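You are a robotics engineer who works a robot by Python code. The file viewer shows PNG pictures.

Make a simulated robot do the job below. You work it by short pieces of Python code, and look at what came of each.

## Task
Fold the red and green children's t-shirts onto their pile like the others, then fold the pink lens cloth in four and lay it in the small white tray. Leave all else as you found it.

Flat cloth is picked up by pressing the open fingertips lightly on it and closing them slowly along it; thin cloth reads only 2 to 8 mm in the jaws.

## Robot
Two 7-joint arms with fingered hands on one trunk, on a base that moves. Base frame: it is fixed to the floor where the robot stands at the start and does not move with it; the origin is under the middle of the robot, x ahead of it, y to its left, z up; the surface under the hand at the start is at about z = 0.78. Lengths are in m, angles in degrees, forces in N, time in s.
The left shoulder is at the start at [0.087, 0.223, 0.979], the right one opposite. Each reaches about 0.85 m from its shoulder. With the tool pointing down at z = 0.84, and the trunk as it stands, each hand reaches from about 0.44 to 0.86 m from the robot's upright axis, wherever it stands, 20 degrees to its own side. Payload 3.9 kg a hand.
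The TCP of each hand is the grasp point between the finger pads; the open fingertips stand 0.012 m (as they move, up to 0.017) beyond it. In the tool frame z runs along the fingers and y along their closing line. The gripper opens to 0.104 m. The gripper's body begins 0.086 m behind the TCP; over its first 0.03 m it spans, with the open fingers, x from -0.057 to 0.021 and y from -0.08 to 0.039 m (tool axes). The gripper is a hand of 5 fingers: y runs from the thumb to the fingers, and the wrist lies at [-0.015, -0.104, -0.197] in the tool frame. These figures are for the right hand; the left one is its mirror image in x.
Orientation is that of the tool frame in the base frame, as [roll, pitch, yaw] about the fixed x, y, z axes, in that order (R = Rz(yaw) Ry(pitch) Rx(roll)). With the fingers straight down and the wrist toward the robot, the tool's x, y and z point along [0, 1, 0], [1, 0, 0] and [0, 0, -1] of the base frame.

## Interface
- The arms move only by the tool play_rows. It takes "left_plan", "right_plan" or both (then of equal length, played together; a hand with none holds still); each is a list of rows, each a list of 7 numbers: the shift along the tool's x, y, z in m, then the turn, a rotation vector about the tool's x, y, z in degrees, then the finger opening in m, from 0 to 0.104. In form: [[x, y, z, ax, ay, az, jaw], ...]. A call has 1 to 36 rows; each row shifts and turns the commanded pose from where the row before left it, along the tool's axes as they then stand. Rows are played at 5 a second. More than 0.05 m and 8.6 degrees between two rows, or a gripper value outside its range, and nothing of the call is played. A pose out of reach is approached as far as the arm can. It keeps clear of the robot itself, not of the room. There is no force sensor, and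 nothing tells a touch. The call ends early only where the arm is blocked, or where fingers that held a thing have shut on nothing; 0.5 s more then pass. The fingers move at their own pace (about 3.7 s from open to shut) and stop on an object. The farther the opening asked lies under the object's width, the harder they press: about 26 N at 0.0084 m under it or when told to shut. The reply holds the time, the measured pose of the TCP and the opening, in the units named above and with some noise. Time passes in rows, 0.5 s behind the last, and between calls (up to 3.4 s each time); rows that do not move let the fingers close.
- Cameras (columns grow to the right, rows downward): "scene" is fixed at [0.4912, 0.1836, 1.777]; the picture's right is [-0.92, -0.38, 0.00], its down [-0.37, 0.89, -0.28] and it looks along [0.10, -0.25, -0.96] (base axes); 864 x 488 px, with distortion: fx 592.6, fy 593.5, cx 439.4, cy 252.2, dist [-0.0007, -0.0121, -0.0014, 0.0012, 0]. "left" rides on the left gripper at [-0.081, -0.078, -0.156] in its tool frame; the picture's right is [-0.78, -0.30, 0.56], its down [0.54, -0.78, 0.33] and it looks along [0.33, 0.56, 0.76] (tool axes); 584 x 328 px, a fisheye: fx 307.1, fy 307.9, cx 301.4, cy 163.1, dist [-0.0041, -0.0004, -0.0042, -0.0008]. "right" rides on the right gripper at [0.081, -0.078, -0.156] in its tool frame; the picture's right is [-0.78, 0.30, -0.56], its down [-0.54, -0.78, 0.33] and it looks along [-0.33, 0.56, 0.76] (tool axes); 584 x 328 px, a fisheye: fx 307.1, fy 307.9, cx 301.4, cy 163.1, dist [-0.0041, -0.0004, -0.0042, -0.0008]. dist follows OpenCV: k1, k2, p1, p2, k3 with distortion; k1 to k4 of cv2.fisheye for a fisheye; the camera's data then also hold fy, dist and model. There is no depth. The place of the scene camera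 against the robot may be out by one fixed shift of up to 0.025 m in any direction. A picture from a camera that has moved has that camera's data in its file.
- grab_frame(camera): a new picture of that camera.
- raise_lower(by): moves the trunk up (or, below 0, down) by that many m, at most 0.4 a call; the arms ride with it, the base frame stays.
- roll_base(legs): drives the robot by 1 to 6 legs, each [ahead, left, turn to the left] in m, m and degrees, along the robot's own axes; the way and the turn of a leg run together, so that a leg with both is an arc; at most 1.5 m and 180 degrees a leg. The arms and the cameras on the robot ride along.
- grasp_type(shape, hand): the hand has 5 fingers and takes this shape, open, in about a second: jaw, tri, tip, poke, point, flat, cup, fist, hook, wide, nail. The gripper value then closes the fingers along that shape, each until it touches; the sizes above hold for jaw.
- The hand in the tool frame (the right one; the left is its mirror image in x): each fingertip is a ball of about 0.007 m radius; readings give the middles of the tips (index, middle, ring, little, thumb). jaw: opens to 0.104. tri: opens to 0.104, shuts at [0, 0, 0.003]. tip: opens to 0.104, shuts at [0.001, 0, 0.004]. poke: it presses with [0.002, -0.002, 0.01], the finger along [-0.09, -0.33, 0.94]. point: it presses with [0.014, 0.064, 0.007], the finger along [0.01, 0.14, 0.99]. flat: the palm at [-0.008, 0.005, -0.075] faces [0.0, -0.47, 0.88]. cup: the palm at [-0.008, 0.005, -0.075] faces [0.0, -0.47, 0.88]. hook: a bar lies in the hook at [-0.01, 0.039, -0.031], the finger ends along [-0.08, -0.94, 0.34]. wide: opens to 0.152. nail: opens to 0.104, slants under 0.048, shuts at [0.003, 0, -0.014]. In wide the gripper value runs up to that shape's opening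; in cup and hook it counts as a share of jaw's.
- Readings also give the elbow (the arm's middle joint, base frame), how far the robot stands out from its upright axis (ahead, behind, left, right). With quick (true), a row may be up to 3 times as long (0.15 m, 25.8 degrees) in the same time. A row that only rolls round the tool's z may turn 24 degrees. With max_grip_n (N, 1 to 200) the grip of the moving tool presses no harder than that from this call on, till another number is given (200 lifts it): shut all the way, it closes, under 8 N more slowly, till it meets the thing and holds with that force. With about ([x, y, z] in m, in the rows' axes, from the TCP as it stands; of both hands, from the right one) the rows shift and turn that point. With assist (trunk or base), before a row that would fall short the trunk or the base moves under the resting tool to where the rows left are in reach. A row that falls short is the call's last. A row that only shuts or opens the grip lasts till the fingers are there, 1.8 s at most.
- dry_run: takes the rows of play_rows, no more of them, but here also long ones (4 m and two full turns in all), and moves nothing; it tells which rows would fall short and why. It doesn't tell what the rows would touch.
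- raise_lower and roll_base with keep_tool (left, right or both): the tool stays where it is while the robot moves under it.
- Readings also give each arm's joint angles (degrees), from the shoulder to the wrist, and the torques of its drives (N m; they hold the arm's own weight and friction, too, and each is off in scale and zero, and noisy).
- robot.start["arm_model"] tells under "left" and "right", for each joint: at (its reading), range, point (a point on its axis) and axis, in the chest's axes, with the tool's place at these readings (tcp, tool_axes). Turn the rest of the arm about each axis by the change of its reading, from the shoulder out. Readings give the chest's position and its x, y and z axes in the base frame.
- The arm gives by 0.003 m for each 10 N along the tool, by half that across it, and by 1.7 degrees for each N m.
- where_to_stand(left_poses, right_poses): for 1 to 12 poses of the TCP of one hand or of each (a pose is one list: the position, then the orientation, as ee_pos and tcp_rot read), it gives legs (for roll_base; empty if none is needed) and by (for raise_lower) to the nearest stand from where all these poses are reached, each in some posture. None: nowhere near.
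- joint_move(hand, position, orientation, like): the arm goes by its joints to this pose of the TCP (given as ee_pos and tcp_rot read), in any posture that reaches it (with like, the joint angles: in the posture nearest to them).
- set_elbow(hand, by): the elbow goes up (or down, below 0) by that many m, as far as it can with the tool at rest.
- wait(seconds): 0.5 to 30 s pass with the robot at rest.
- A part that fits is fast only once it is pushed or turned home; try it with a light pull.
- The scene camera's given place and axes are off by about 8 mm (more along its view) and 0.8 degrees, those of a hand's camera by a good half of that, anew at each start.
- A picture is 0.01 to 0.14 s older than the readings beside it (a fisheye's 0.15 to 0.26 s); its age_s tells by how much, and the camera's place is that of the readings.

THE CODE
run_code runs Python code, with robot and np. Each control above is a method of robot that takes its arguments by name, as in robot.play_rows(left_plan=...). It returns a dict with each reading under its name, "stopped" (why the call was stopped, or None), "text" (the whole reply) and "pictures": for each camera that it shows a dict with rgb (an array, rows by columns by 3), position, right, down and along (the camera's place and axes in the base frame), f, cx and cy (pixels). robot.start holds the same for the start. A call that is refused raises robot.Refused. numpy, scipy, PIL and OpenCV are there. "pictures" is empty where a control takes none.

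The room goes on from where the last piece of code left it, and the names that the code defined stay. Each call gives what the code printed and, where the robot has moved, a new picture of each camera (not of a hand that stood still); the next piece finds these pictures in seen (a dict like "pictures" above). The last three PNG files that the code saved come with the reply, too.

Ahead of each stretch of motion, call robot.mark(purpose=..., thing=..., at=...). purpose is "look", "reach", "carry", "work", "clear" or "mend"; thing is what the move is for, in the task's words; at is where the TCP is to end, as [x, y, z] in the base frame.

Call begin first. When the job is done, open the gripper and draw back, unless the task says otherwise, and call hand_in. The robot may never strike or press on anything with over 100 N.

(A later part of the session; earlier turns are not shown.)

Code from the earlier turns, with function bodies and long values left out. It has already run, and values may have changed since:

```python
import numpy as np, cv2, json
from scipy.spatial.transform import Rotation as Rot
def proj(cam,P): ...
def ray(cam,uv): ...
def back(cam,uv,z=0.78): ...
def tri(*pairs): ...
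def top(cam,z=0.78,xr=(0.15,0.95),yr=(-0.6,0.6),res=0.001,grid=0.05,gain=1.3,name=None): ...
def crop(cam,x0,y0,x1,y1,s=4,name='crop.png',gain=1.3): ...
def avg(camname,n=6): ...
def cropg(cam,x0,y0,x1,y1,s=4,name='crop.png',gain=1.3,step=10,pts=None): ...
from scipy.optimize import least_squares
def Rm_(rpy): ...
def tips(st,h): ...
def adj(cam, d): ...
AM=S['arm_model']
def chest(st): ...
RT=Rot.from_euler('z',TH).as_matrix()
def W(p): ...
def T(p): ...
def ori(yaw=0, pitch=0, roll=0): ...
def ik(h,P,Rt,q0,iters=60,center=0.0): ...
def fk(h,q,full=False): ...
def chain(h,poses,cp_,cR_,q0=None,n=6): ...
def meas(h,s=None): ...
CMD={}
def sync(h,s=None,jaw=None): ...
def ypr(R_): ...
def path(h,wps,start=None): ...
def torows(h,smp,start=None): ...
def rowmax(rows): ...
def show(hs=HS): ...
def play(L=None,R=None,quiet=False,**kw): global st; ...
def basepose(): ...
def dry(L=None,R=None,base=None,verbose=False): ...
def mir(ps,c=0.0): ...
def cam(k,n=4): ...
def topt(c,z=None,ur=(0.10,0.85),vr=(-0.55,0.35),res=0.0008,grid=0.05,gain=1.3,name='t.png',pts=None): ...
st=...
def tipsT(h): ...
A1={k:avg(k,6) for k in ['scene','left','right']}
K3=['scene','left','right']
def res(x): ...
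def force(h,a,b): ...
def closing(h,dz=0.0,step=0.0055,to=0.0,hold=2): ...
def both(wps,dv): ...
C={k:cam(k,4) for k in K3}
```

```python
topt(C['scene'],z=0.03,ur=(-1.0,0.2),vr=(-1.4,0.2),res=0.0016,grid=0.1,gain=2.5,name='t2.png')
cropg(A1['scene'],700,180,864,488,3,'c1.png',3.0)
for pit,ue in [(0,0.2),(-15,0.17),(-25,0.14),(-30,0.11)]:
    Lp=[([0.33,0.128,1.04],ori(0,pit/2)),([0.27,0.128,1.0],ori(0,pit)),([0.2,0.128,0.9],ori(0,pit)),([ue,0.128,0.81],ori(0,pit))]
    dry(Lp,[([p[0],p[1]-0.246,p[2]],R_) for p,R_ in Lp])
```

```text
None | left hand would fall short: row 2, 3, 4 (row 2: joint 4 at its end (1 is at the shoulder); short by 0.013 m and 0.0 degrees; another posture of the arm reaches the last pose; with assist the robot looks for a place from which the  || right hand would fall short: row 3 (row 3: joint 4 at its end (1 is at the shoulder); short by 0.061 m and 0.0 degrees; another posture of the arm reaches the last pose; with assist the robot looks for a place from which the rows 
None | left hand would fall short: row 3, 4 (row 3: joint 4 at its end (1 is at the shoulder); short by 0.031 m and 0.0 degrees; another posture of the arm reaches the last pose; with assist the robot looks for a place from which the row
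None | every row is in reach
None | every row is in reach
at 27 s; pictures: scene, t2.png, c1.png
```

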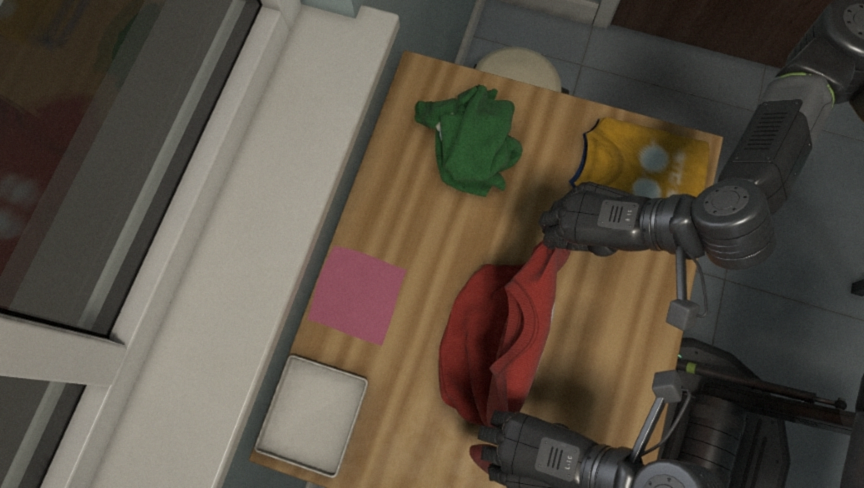

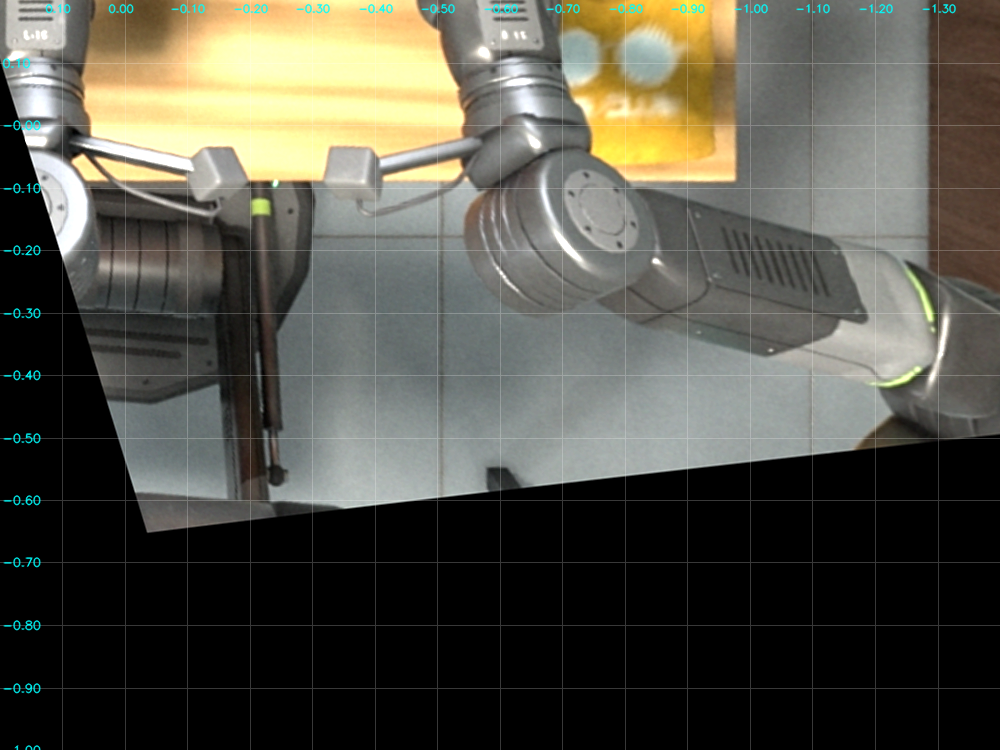

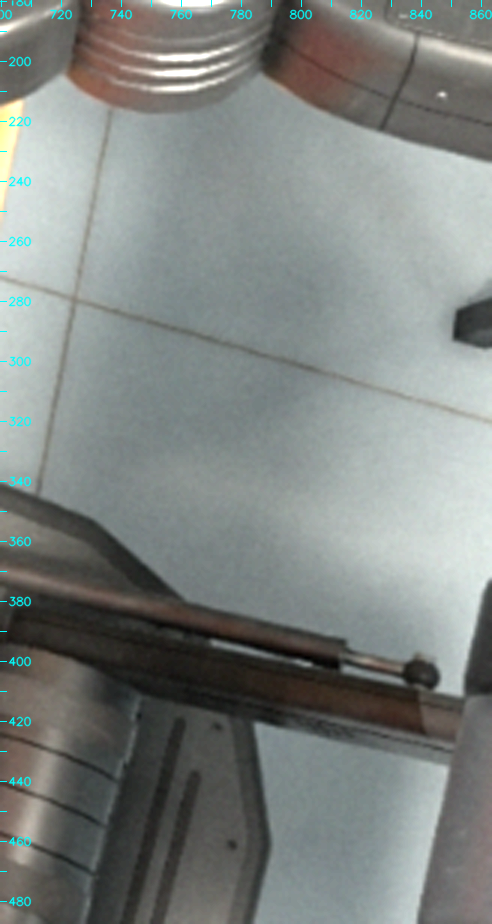

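```python
robot.mark(purpose='work',thing='red t-shirt (lay it face down)',at=W([0.25,0.128,0.98]).tolist())
play(*both([(9,[0.25,0.128,0.98],ori(0,-25),None)],0.246))
C={k:cam(k,3) for k in K3}
topt(C['scene'],ur=(0.1,0.6),vr=(-0.28,0.28),res=0.0005,gain=2,name='c2.png');
```

```text
left pos [0.2481 0.1281 0.9814] ypr [  0.1 -25.2   0. ] err mm [-1.9  0.1  1.4] open 0.0056 q [ 97  50 -94 132  80 -87  88] elbow [0.2  0.44 1.22]
right pos [ 0.2481 -0.1173  0.9819] ypr [ -0.2 -25.2   0.1] err mm [-1.9  0.7  1.9] open 0.0024 q [  78   37  -74  124 -106  100 -102] elbow [ 0.17 -0.42  1.14]
t 29.5 stopped None chest [-0.1021, 0.0004, 1.1989]
at 31 s; pictures: scene, right, left, c2.png
```

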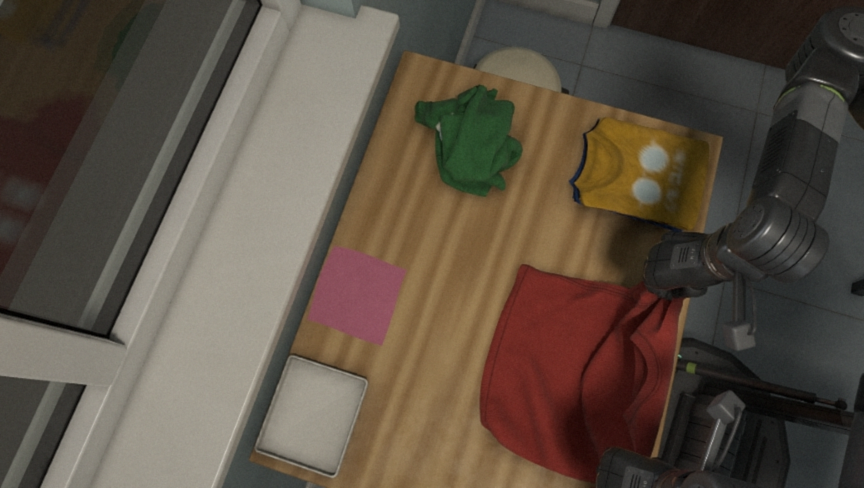

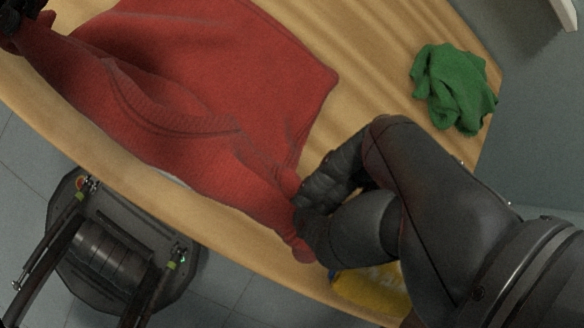

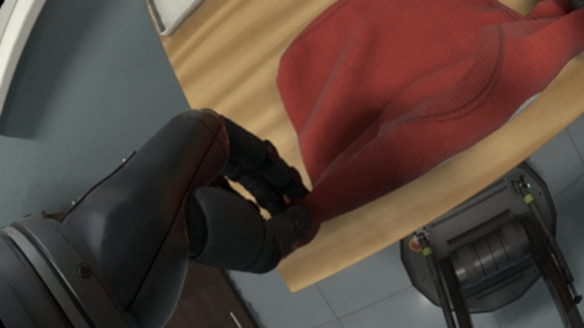

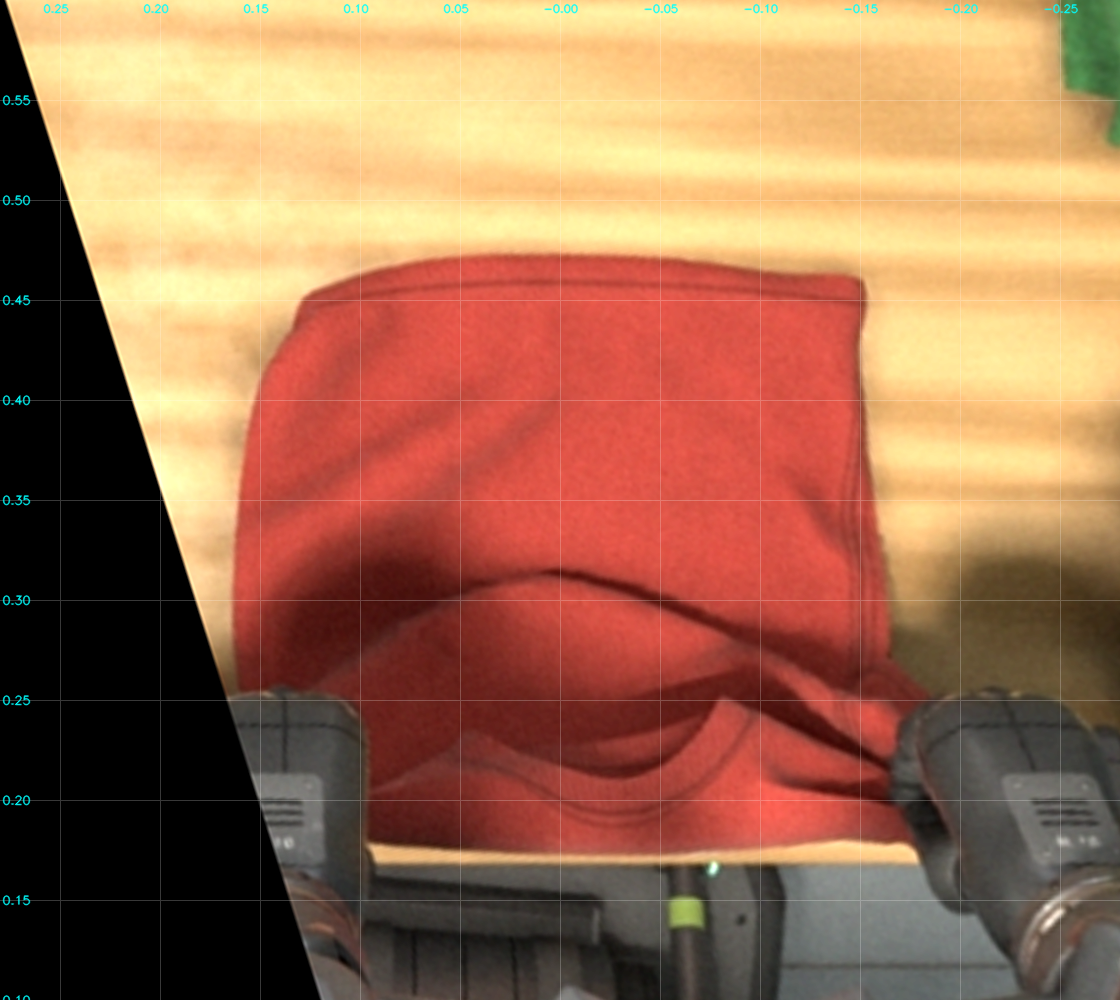

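```python
def check(L=None,R=None,step=1):
    ok=True
    kw={}
    for h,s in (('left',L),('right',R)):
        if s:
            idx=np.unique(np.round(np.linspace(0,len(s)-1,min(len(s),36))).astype(int)); kw[h+'_plan']=torows(h,[s[i] for i in idx])
    if len(kw)==2:
        n=max(len(v) for v in kw.values())
        for k in kw: kw[k]=kw[k]+[[0,0,0,0,0,0,kw[k][-1][6]]]*(n-len(kw[k]))
    r=robot.dry_run(**kw); t=' || '.join(l[:260] for l in r['text'].split('\n') if 'fingertips' not in l and not l.startswith('at '))
    print('dry:',t); return 'every row is in reach' in t
L,R=both([(5,[0.15,0.128,0.915],ori(0,-33),None),(5,[0.10,0.128,0.825],ori(0,-33),None)],0.246)
if check(L,R):
    robot.mark(purpose='work',thing='red t-shirt (lay it face down)',at=W([0.10,0.128,0.825]).tolist())
    play(L,R)
    C={k:cam(k,3) for k in K3}
    topt(C['scene'],ur=(0.0,0.55),vr=(-0.28,0.28),res=0.0005,gain=2,name='c2.png');
```

```text
dry: left hand would fall short: row 6 (row 6: joint 4 at its end (1 is at the shoulder); short by 0.012 m and 0.0 degrees; another posture of the arm reaches the last pose; with assist the robot looks for a place from which the rows are in reach)
at 31 s; pictures: scene
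```

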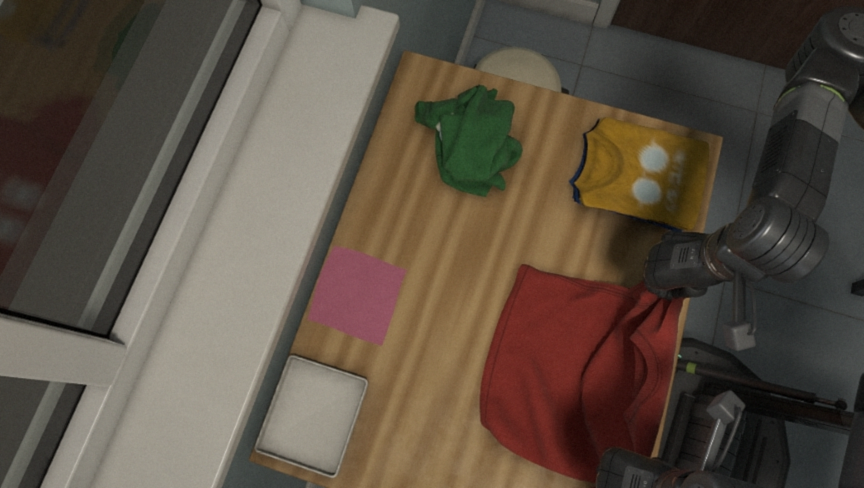

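```python
L,R=both([(5,[0.16,0.128,0.905],ori(0,-36),None),(5,[0.10,0.128,0.82],ori(0,-36),None)],0.246)
if check(L,R):
    robot.mark(purpose='work',thing='red t-shirt (lay it face down)',at=W([0.10,0.128,0.82]).tolist())
    play(L,R)
    C={k:cam(k,3) for k in K3}
    topt(C['scene'],ur=(0.0,0.55),vr=(-0.28,0.28),res=0.0005,gain=2,name='c2.png');
```

```text
dry: every row is in reach
left pos [0.0991 0.1289 0.8203] ypr [  0.1 -35.9  -0.2] err mm [-0.9  0.9  0.3] open 0.0054 q [  71   47 -112  141   51  -80  106] elbow [0.2  0.43 1.11]
right pos [ 0.0985 -0.1173  0.821 ] ypr [ -0.1 -36.    0. ] err mm [-1.5  0.7  1. ] open 0.0024 q [  56   41  -92  136 -128   91  -91] elbow [ 0.11 -0.44  1.05]
t 34.0 stopped None chest [-0.1032, 0.0003, 1.1989]
at 35 s; pictures: scene, right, left, c2.png
```

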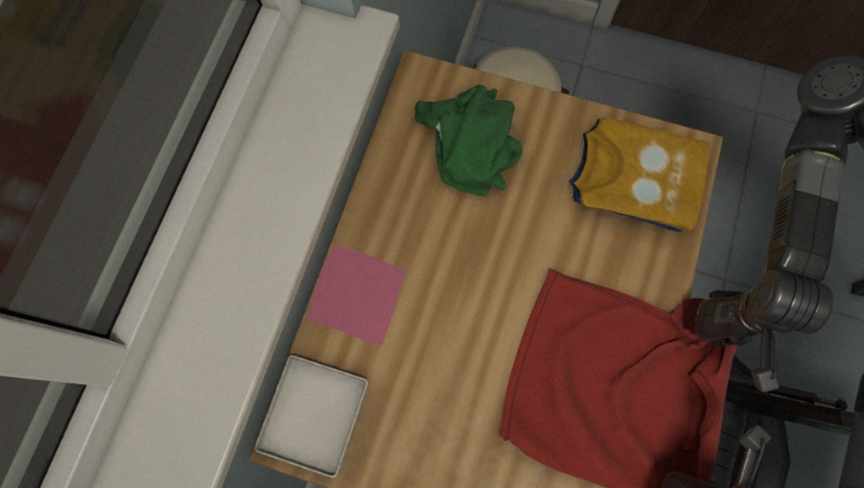

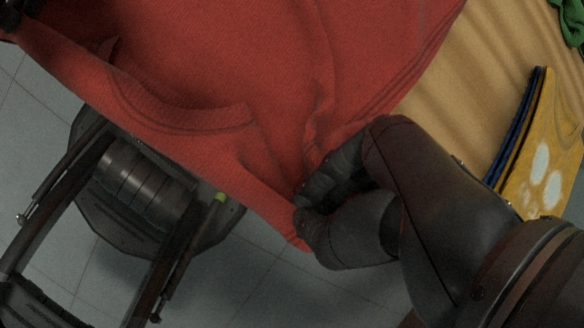

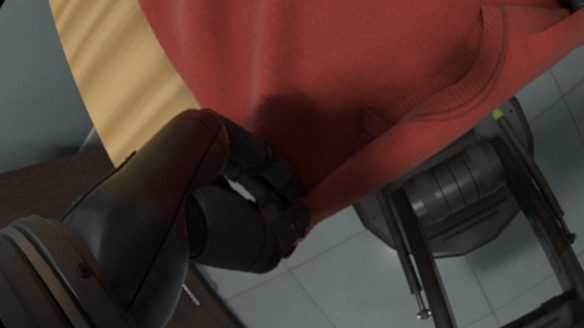

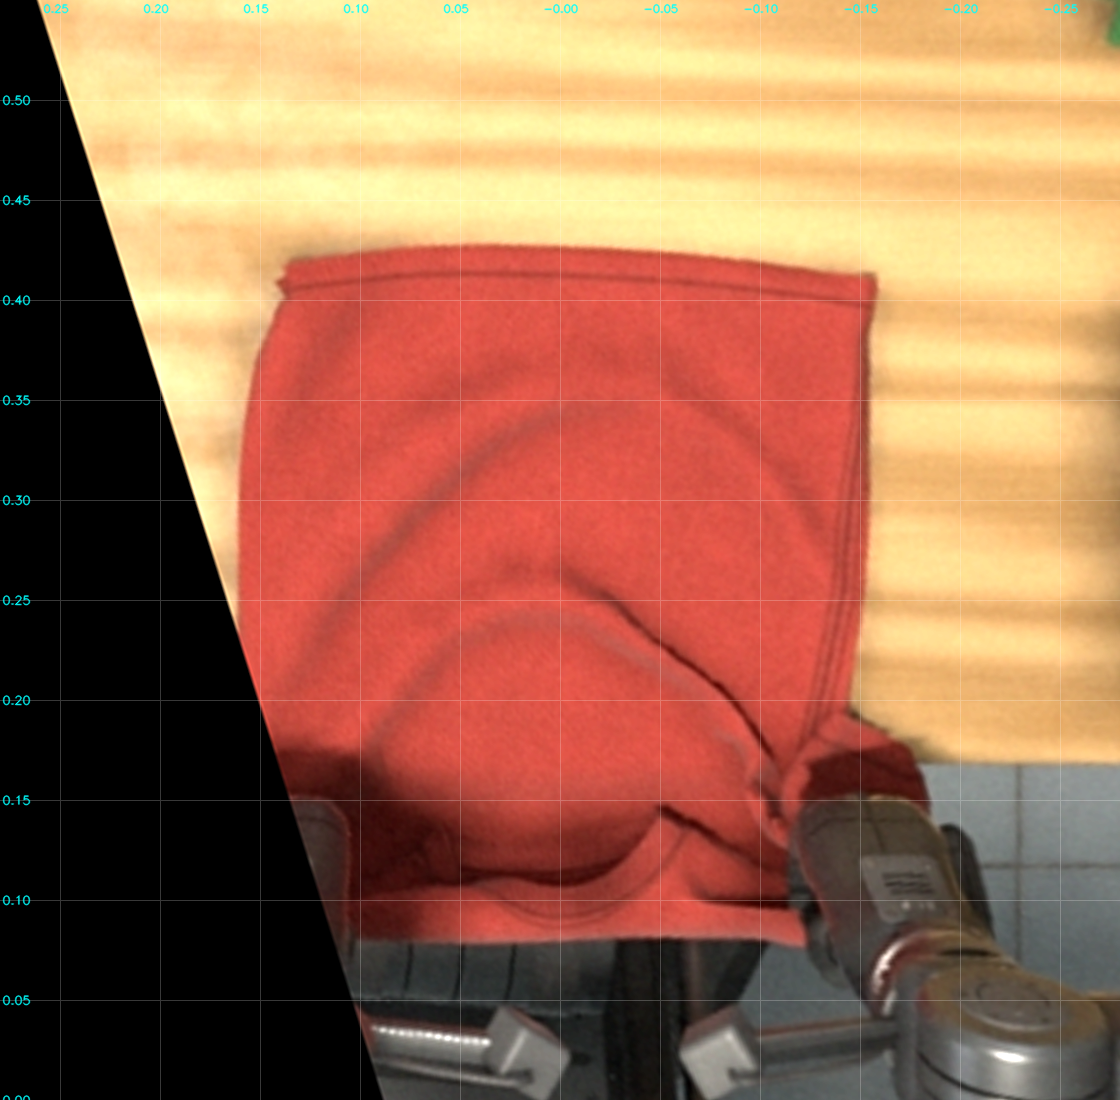

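```python
p=CMD['right'][0]
R=path('right',[(4,p,None,0.024),(4,[0.125,-0.125,0.885],ori(8,-25),0.044),(10,[0.36,-0.125,0.85],ori(70,0),None),(2,[0.375,-0.125,0.825],ori(75,0),None)])
if check(None,R):
    robot.mark(purpose='reach',thing='red t-shirt (right hem corner)',at=W([0.385,-0.125,0.79]).tolist())
    play(None,R)
    C={k:cam(k,3) for k in K3}
    topt(C['scene'],ur=(0.0,0.55),vr=(-0.28,0.28),res=0.0005,gain=2,name='c2.png',pts=tipsT('right'))
    topt(C['right'],ur=(0.25,0.55),vr=(-0.25,0.15),res=0.0004,gain=2,name='c3.png',pts=tipsT('right'))
```

```text
dry: right hand would fall short: row 8, 17, 18, 19, 20 (row 8: joint 4 at its end (1 is at the shoulder); short by 0.007 m and 2.0 degrees; another posture of the arm reaches the last pose; with assist the robot looks for a place from which the rows are in reach)
at 35 s; pictures: scene
```

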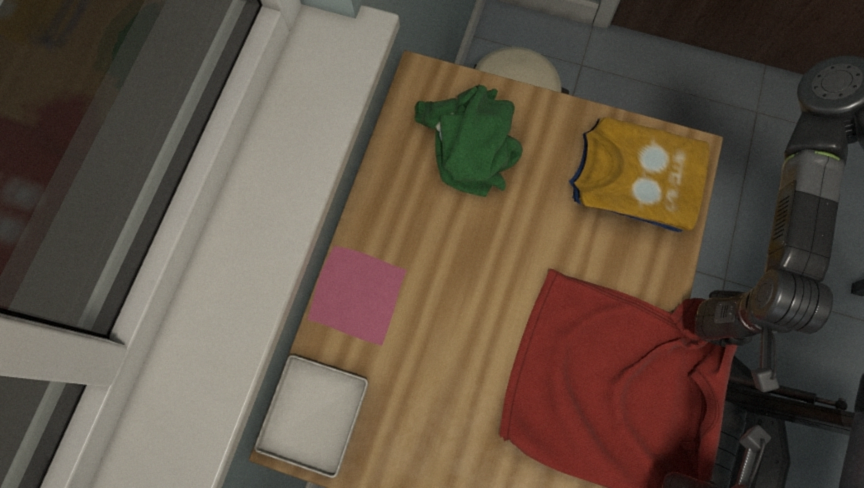

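```python
def chestT(base=None):
    cp_,cR_=chest(st); cp_=T(cp_); cR_=RT.T@cR_
    if base is not None:
        b0,h0=basepose(); Rz=Rot.from_euler('z',base[2]-h0,degrees=True).as_matrix()
        cp_=Rz@(cp_-b0)+np.array([base[0],base[1],0]); cR_=Rz@cR_
    return cp_,cR_
def wrap(a): return (a+180)%360-180
def sols(h,P,R_,base=None,ch=None,j3s=range(-145,-20,15)):
    cp_,cR_=ch or chestT(base); P1=cR_.T@(np.array(P)-cp_); R1=cR_.T@R_
    p0,R0,pts,_=fk(h,AM[h]['at'],True); wl=R0.T@(pts[5]-p0); Wt=P1+R1@wl
    out=[]
    for j3 in j3s:
        f=lambda z:fk(h,[z[0],z[1],j3,z[2],0,0,0],True)[2][5]-Wt
        o=least_squares(f,[80,30,90],bounds=([-66,-60,0],[170,147,160]))
        if o.cost>1e-6: continue
        z=o.x
        best=None
        for w0 in ([50,-50,60],[-130,50,-120],[120,-20,-20]):
            g=lambda w:Rot.from_matrix(fk(h,[z[0],z[1],j3,z[2],*w])[1]@R1.T).as_rotvec()
            o2=least_squares(g,w0)
            if o2.cost<1e-7: best=wrap(o2.x);break
        if best is None: continue
        if best[1]>0: best=wrap(np.array([best[0]+180,-best[1],best[2]+180]))
        q=np.r_[z[0],z[1],j3,z[2],best]; el=cp_+cR_@fk(h,q,True)[2][3]
        out.append((np.round(q).astype(int).tolist(),np.round(el,2).tolist()))
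    return out
for P,y,b in [([0.385,-0.125,0.79],75,None),([0.385,-0.125,0.79],60,None),([0.58,-0.13,0.79],75,(0.02,0,-5)),([0.58,0,0.79],90,(0.02,0,-5)),([0.32,0.21,0.79],60,(0.02,0,-5)),([0.32,-0.05,0.79],90,(0.02,0,-5))]:
    print(P,y,b)
    for s in sols('right',P,ori(y),b,j3s=range(-140,-40,20)): print('   ',s)
```

```text
[0.385, -0.125, 0.79] 75 None
    ([95, 24, -140, 81, 166, -21, -85], [0.21, -0.36, 1.2])
    ([85, 32, -120, 81, 127, -28, -58], [0.19, -0.4, 1.16])
    ([73, 35, -100, 81, 106, -38, -49], [0.16, -0.41, 1.11])
    ([60, 35, -80, 81, 93, -49, -46], [0.14, -0.41, 1.06])
    ([48, 32, -60, 81, 80, -61, -47], [0.12, -0.39, 1.01])
[0.385, -0.125, 0.79] 60 None
    ([96, 26, -140, 88, 138, -8, -46], [0.2, -0.37, 1.21])
    ([85, 34, -120, 88, 98, -20, -19], [0.18, -0.41, 1.16])
    ([72, 38, -100, 88, 86, -32, -18], [0.15, -0.42, 1.11])
    ([58, 38, -80, 88, 77, -43, -21], [0.13, -0.42, 1.05])
    ([45, 34, -60, 88, 69, -55, -25], [0.1, -0.4, 1.0])
[0.58, -0.13, 0.79] 75 (0.02, 0, -5)
    ([88, 11, -140, 47, 177, -41, -91], [0.33, -0.3, 1.16])
    ([81, 16, -120, 47, 149, -43, -79], [0.32, -0.33, 1.13])
    ([74, 19, -100, 47, 126, -49, -71], [0.31, -0.34, 1.1])
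    ([67, 19, -80, 47, 106, -56, -66], [0.29, -0.33, 1.07])
    ([59, 16, -60, 47, 88, -64, -65], [0.28, -0.32, 1.04])
[0.58, 0, 0.79] 90 (0.02, 0, -5)
    ([76, -11, -140, 14, 175, -60, -92], [0.32, -0.17, 1.1])
    ([74, -10, -120, 14, 153, -61, -90], [0.32, -0.18, 1.1])
    ([72, -9, -100, 14, 132, -63, -87], [0.32, -0.18, 1.09])
    ([70, -9, -80, 14, 111, -65, -86], [0.32, -0.18, 1.08])
    ([67, -10, -60, 14, 90, -67, -85], [0.32, -0.18, 1.08])
[0.32, 0.21, 0.79] 60 (0.02, 0, -5)
    ([101, -31, -140, 89, 31, -25, 109], [0.3, -0.07, 1.23])
    ([80, -14, -120, 89, 39, -42, 69], [0.33, -0.15, 1.13])
    ([60, -7, -100, 89, 34, -56, 44], [0.29, -0.19, 1.03])
    ([39, -7, -80, 89, 24, -66, 22], [0.22, -0.18, 0.95])
    ([19, -14, -60, 89, 10, -73, -1], [0.13, -0.13, 0.9])
[0.32, -0.05, 0.79] 90 (0.02, 0, -5)
    ([96, 22, -140, 111, 80, -7, -7], [0.31, -0.36, 1.21])
    ([82, 33, -120, 111, 80, -25, -19], [0.28, -0.41, 1.14])
    ([66, 37, -100, 111, 76, -40, -24], [0.24, -0.43, 1.08])
    ([49, 37, -80, 111, 71, -53, -30], [0.2, -0.42, 1.02])
    ([33, 33, -60, 111, 65, -67, -36], [0.16, -0.4, 0.96])
at 35 s; pictures: none, as the robot has not moved
```

```python
p=CMD['right'][0]
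R=path('right',[(4,p,None,0.024),(4,[0.14,-0.13,0.88],ori(0,-32),0.044),(5,[0.28,-0.17,0.94],ori(10,-10),None)])
def handpts(h):
    s=1 if h=='right' else -1
    return np.array([[s*a,b,c] for a,b,c in [(0,0.035,0.011),(0,-0.035,0.011),(-0.05,0.04,-0.01),(0.024,0.06,-0.07),(-0.058,0.06,-0.07),(0.081,-0.078,-0.156),(0.1,-0.078,-0.14),(-0.015,-0.104,-0.197)]])
def sweep(h,q0,q1,n=9):
    cp_,cR_=chestT()
    for s in np.linspace(0,1,n):
        p,R_=fk(h,np.array(q0)*(1-s)+np.array(q1)*s); P=cp_+(p+handpts(h)@R_.T)@cR_.T
        print(round(s,2),np.round(cp_+cR_@p,2),'min',np.round(P.min(0),2),'max',np.round(P.max(0),2))
if check(None,R):
    robot.mark(purpose='reach',thing='red t-shirt (right hem corner)',at=W([0.385,-0.125,0.79]).tolist())
    play(None,R)
    s=sols('right',[0.38,-0.125,0.87],ori(75),j3s=[-100]); print(s)
    sweep('right',st['right_joint angles'],s[0][0])
    C={k:cam(k,3) for k in K3}
    topt(C['scene'],ur=(0.0,0.55),vr=(-0.28,0.28),res=0.0005,gain=2,name='c2.png')
```

```text
dry: every row is in reach
right pos [ 0.2788 -0.17    0.9411] ypr [ 9.9 -9.9 -0.2] err mm [-1.2  0.   1.1] open 0.0434 q [  72   51  -78  131 -125   83 -117] elbow [ 0.1  -0.48  1.13]
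t 38.3 stopped None chest [-0.1029, -0.0002, 1.1989]
[([82, 40, -100, 91, 106, -43, -40], [0.16, -0.43, 1.15])]
0.0 [ 0.28 -0.17  0.94] min [ 0.21 -0.21  0.92] max [ 0.36 -0.08  1.15]
0.12 [ 0.21 -0.08  0.95] min [ 0.18 -0.2   0.92] max [ 0.3  -0.06  1.14]
0.25 [ 0.2  -0.01  1.02] min [ 0.17 -0.2   0.95] max [0.3  0.   1.17]
0.38 [0.25 0.02 1.09] min [ 0.22 -0.2   1.  ] max [0.37 0.04 1.15]
0.5 [0.36 0.01 1.12] min [ 0.27 -0.2   1.03] max [0.42 0.04 1.16]
0.62 [ 0.45 -0.03  1.08] min [ 0.31 -0.21  1.01] max [0.47 0.01 1.11]
0.75 [ 0.49 -0.09  1.  ] min [ 0.33 -0.22  0.96] max [ 0.51 -0.03  1.09]
0.88 [ 0.46 -0.13  0.91] min [ 0.3  -0.22  0.9 ] max [ 0.49 -0.06  1.08]
1.0 [ 0.38 -0.13  0.87] min [ 0.26 -0.23  0.86] max [ 0.45 -0.06  1.07]
at 39 s; pictures: scene, right, c2.png
```

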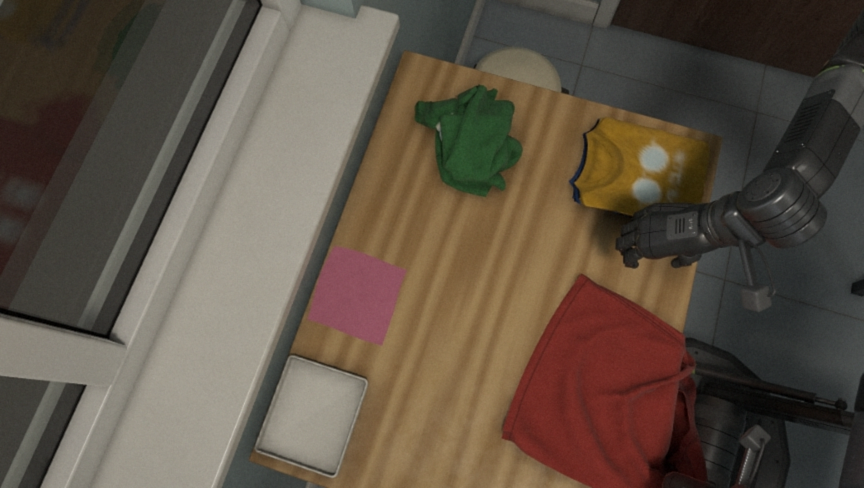

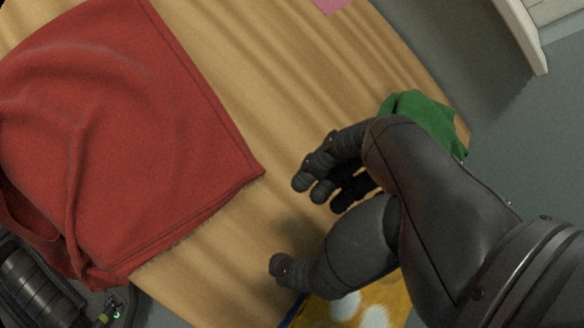

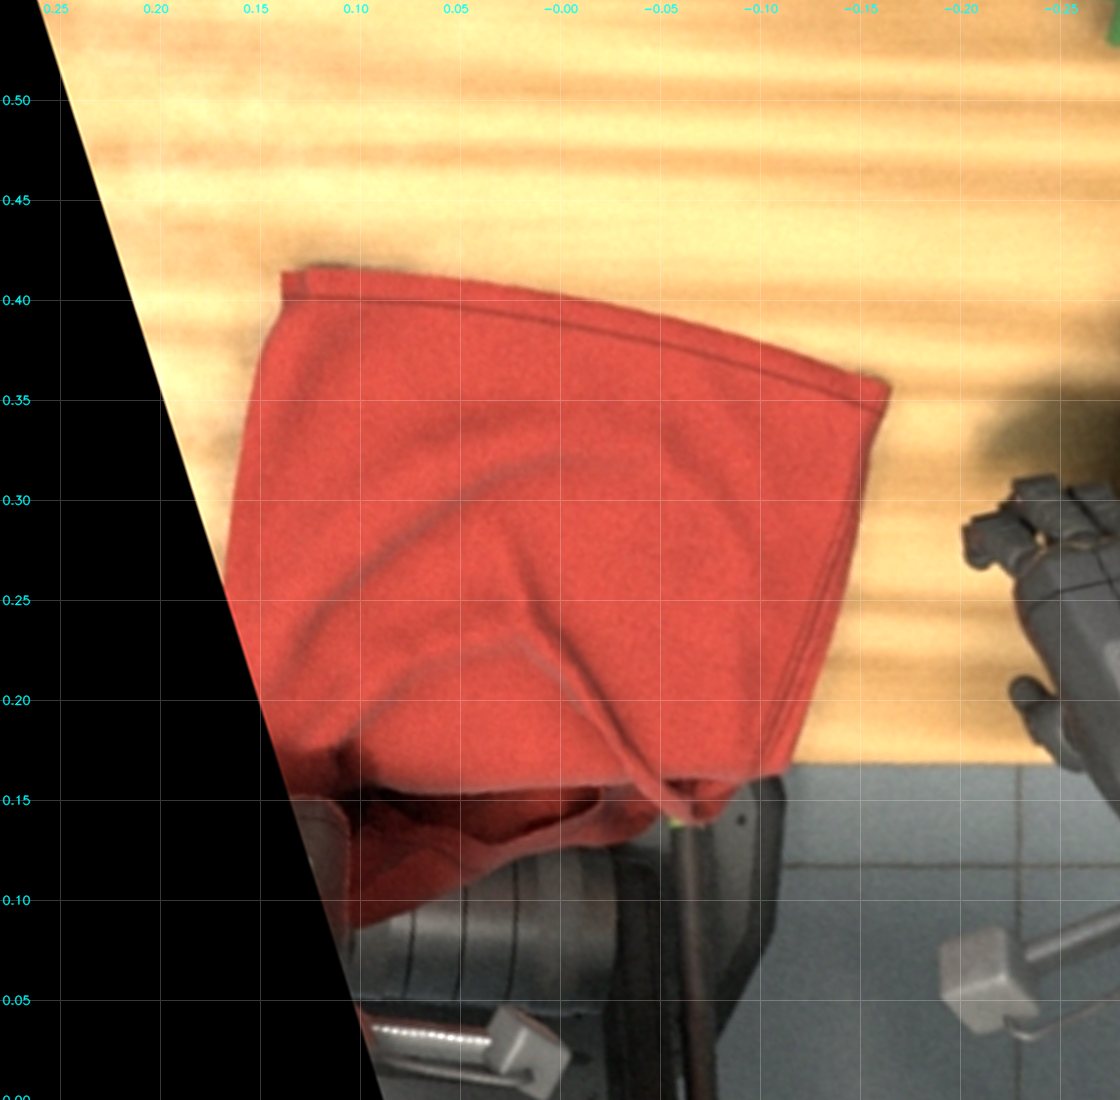

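```python
def jmove(h,P,R_,like):
    global st
    st=robot.joint_move(hand=h,position=W(P).tolist(),orientation=Rot.from_matrix(RT@R_).as_euler('xyz',degrees=True).tolist(),like=[float(a) for a in like])
    CMD[h]=[np.array(P,float),R_,CMD[h][2]]; show([h])
P=[0.346,-0.124,0.87]
s=sols('right',P,ori(58),j3s=[-90]); print(s); sweep('right',st['right_joint angles'],s[0][0])
robot.mark(purpose='reach',thing='red t-shirt (right hem corner)',at=W([0.346,-0.124,0.79]).tolist())
jmove('right',P,ori(58),s[0][0])
```

```text
[([73, 46, -90, 107, 75, -44, -2], [0.12, -0.46, 1.12])]
0.0 [ 0.28 -0.17  0.94] min [ 0.21 -0.21  0.92] max [ 0.36 -0.08  1.15]
0.12 [ 0.22 -0.08  0.95] min [ 0.18 -0.2   0.92] max [ 0.31 -0.07  1.14]
0.25 [ 0.19 -0.01  1.01] min [ 0.17 -0.2   0.95] max [0.29 0.   1.17]
0.38 [0.23 0.02 1.09] min [ 0.19 -0.2   1.  ] max [0.35 0.04 1.14]
0.5 [0.31 0.02 1.12] min [ 0.22 -0.2   1.03] max [0.38 0.04 1.16]
0.62 [ 0.4  -0.02  1.1 ] min [ 0.27 -0.21  1.01] max [0.42 0.02 1.12]
0.75 [ 0.44 -0.07  1.02] min [ 0.28 -0.21  0.97] max [ 0.46 -0.02  1.1 ]
0.88 [ 0.42 -0.1   0.93] min [ 0.24 -0.21  0.92] max [ 0.46 -0.04  1.08]
1.0 [ 0.34 -0.12  0.87] min [ 0.22 -0.22  0.86] max [ 0.43 -0.06  1.07]
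right pos [ 0.3462 -0.1238  0.8702] ypr [58.  -0.1 -0.1] err mm [0.2 0.2 0.2] open 0.0436 q [ 70  46 -87 107  73 -46  -2] elbow [ 0.12 -0.46  1.11]
t 45.1 stopped None chest [-0.1025, -0.0, 1.1987]
at 45 s; pictures: scene, right
```

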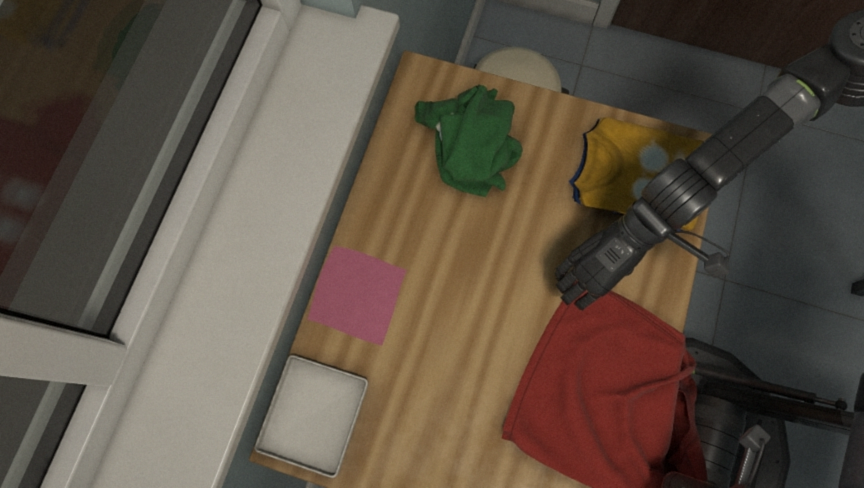

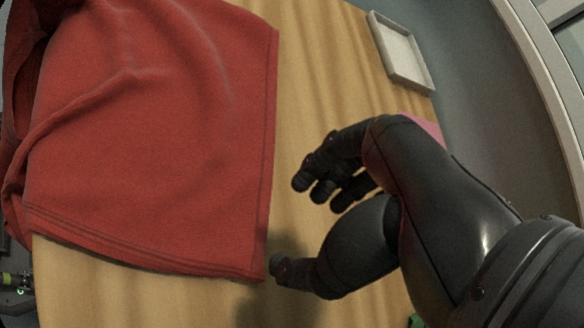

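```python
def landing(h,P=None,R_=None):
    P=CMD[h][0] if P is None else np.array(P,float); R_=CMD[h][1] if R_ is None else R_
    s=1 if h=='right' else -1; y=CMD[h][2]/2+0.0075
    return P+np.array([[s*0.0056,y,0.004],[-s*0.011,y,0.004],[-s*0.0275,y,0],[0,-y,0.003],[0,0,0]])@R_.T
c=cam('right',3)
topt(c,ur=(0.15,0.5),vr=(-0.25,0.2),res=0.0004,gain=2,name='c3.png',pts=landing('right'));
```

```text
at 45 s; pictures: c3.png
```

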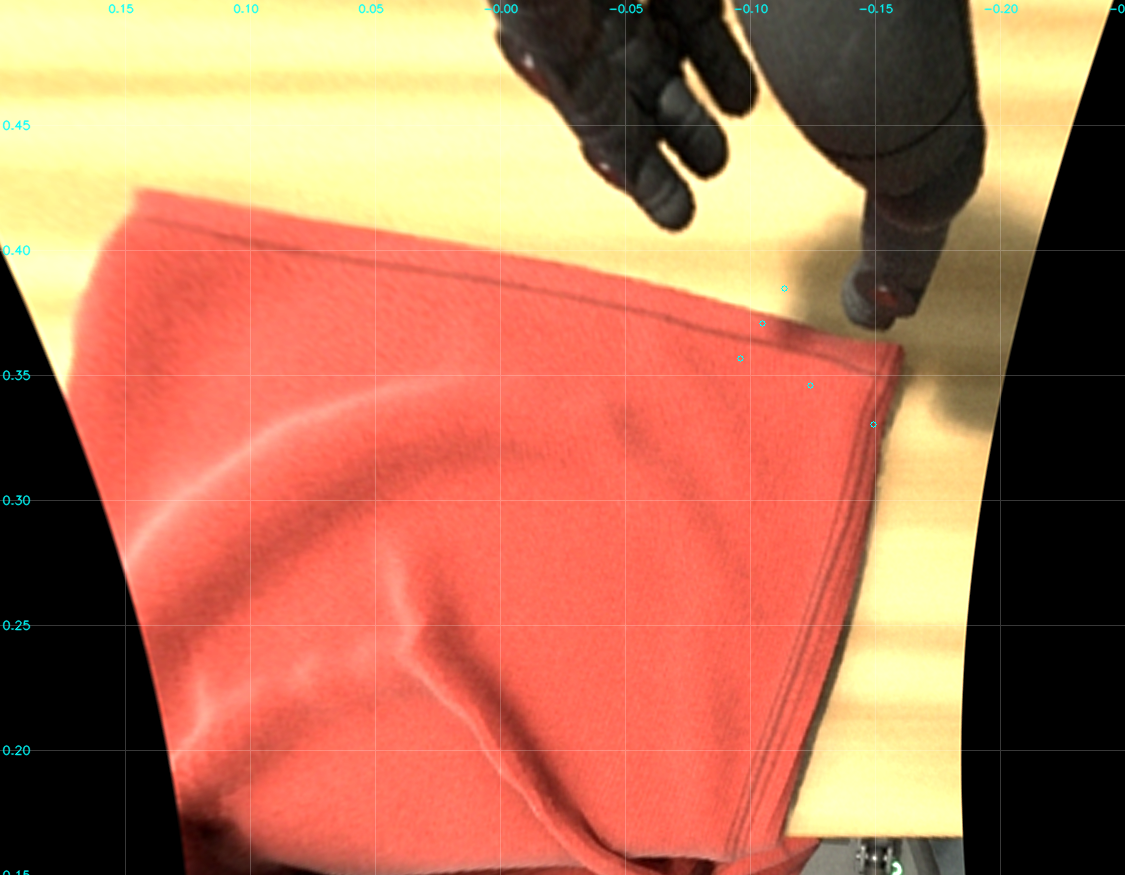

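```python
ZG=0.789
robot.mark(purpose='reach',thing='red t-shirt (right hem corner)',at=W([0.345,-0.122,ZG]).tolist())
play(None,path('right',[(4,[0.345,-0.122,0.803],ori(60),None),(3,[0.345,-0.122,ZG],None,None)]))
robot.mark(purpose='work',thing='red t-shirt (pinch and straighten the hem)',at=W([0.415,-0.17,0.81]).tolist())
play(None,closing('right',0.001))
print(st['right_fingertips'])
if st['right_opening']>0.0015:
    play(None,path('right',[(2,[0.35,-0.127,0.806],None,None),(6,[0.415,-0.17,0.81],ori(72),None)]))
C={k:cam(k,3) for k in K3}
topt(C['scene'],ur=(0.0,0.55),vr=(-0.28,0.28),res=0.0005,gain=2,name='c2.png');
```

```text
right pos [ 0.3453 -0.1216  0.7932] ypr [60.   0.3 -0.1] err mm [0.3 0.4 4.2] open 0.044 q [ 64  43 -90  99  72 -37  -9] elbow [ 0.12 -0.44  1.08]
t 46.9 stopped None chest [-0.1034, -0.0, 1.1983]
right pos [ 0.3465 -0.1213  0.793 ] ypr [60.   0.4 -0.1] err mm [1.5 0.7 3. ] open 0.0056 q [ 63  43 -90  99  72 -37  -9] elbow [ 0.12 -0.44  1.08]
t 49.6 stopped None chest [-0.1027, 0.0002, 1.1983]
[[0.0101, 0.0086, 0.0039], [-0.0121, 0.0088, 0.0023], [-0.0266, 0.0048, -0.0001], [-0.0432, 0.008, -0.0125], [0.001, -0.0011, 0.0007]]
right pos [ 0.4147 -0.1698  0.8094] ypr [71.9  0.1  0.3] err mm [-0.3  0.2 -0.6] open 0.0046 q [ 66  38 -84  77 102 -49 -51] elbow [ 0.15 -0.42  1.09]
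t 51.8 stopped None chest [-0.1021, 0.0001, 1.1985]
at 53 s; pictures: scene, right, c2.png
```

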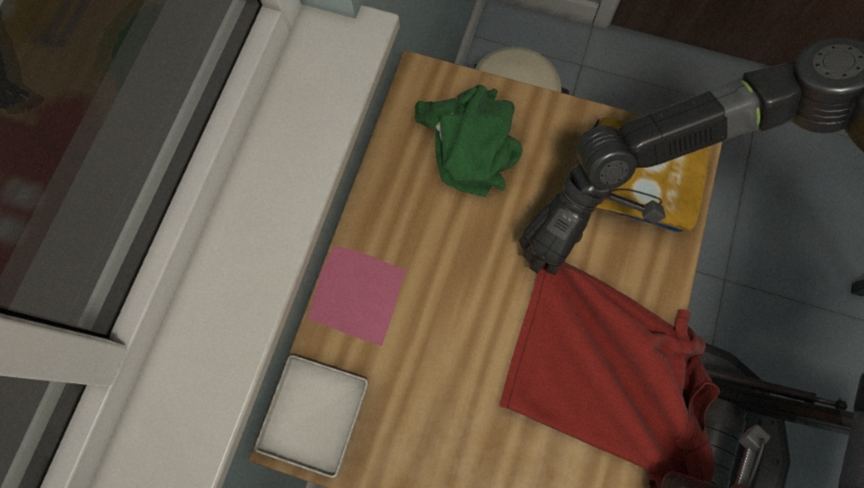

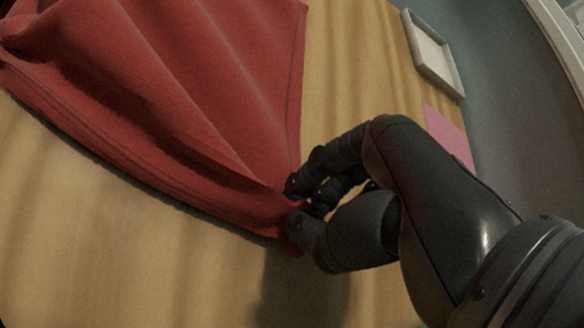

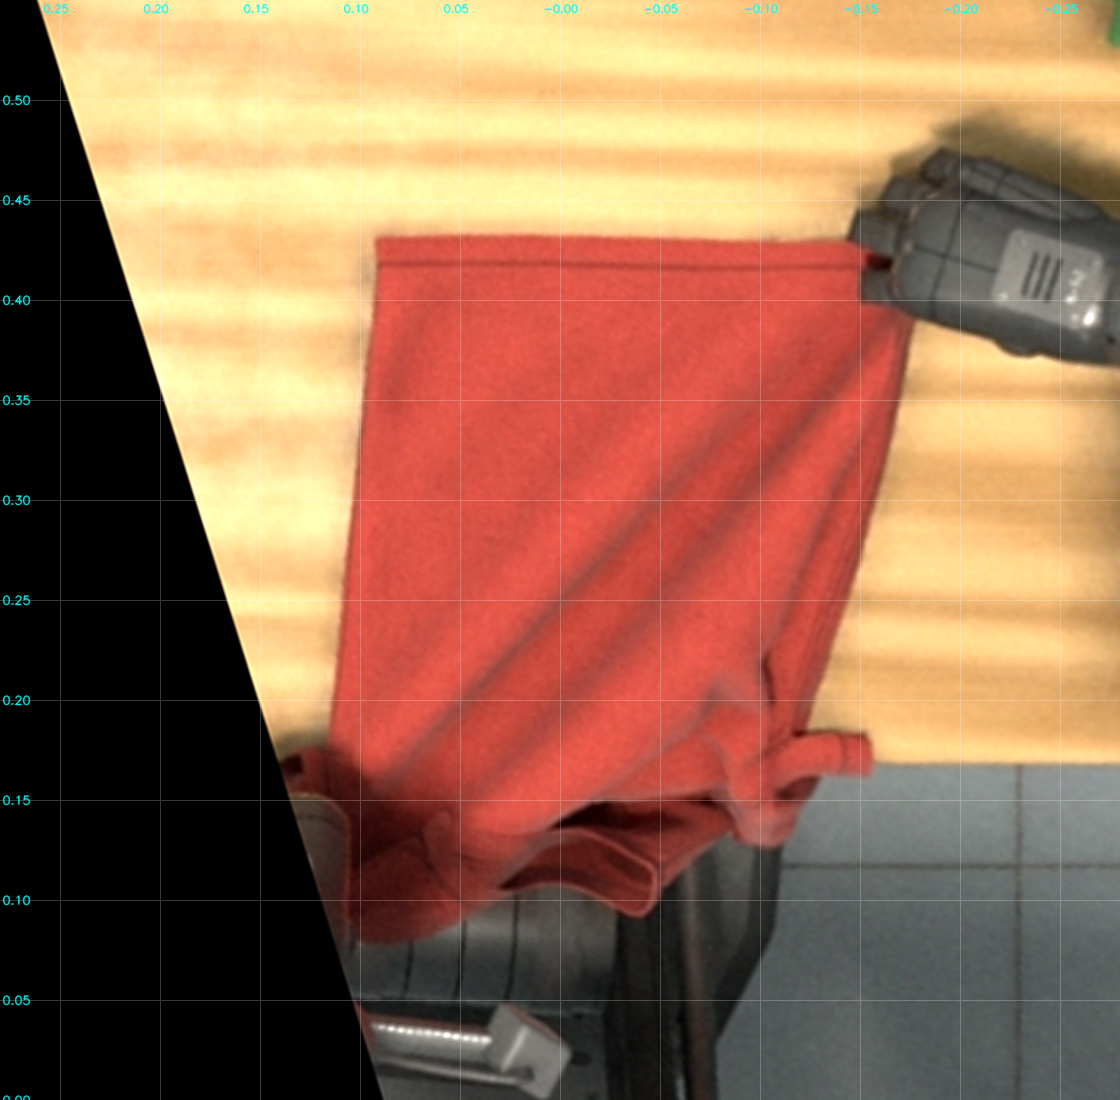

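```python
p=CMD['left'][0]
L=path('left',[(4,p,None,0.024),(4,[0.15,0.125,0.875],ori(0,-33),0.044),(10,[0.37,0.07,0.865],ori(-68,0),None)])
if check(L,None):
    robot.mark(purpose='reach',thing='red t-shirt (left hem corner)',at=W([0.39,0.058,0.79]).tolist())
    play(L,None)
    C={k:cam(k,3) for k in K3}
    topt(C['scene'],ur=(0.0,0.55),vr=(-0.28,0.28),res=0.0005,gain=2,name='c2.png',pts=landing('left'))
    topt(C['left'],ur=(0.15,0.5),vr=(-0.25,0.2),res=0.0004,gain=2,name='c3.png',pts=landing('left'))
```

```text
dry: every row is in reach
left pos [0.3688 0.0705 0.8658] ypr [-68.    0.2   0.1] err mm [-1.2  0.5  0.8] open 0.043 q [  84   46 -106  106   80  -34   -1] elbow [0.21 0.43 1.17]
t 58.5 stopped None chest [-0.1016, 0.0001, 1.1997]
at 59 s; pictures: scene, left, c2.png, c3.png
```

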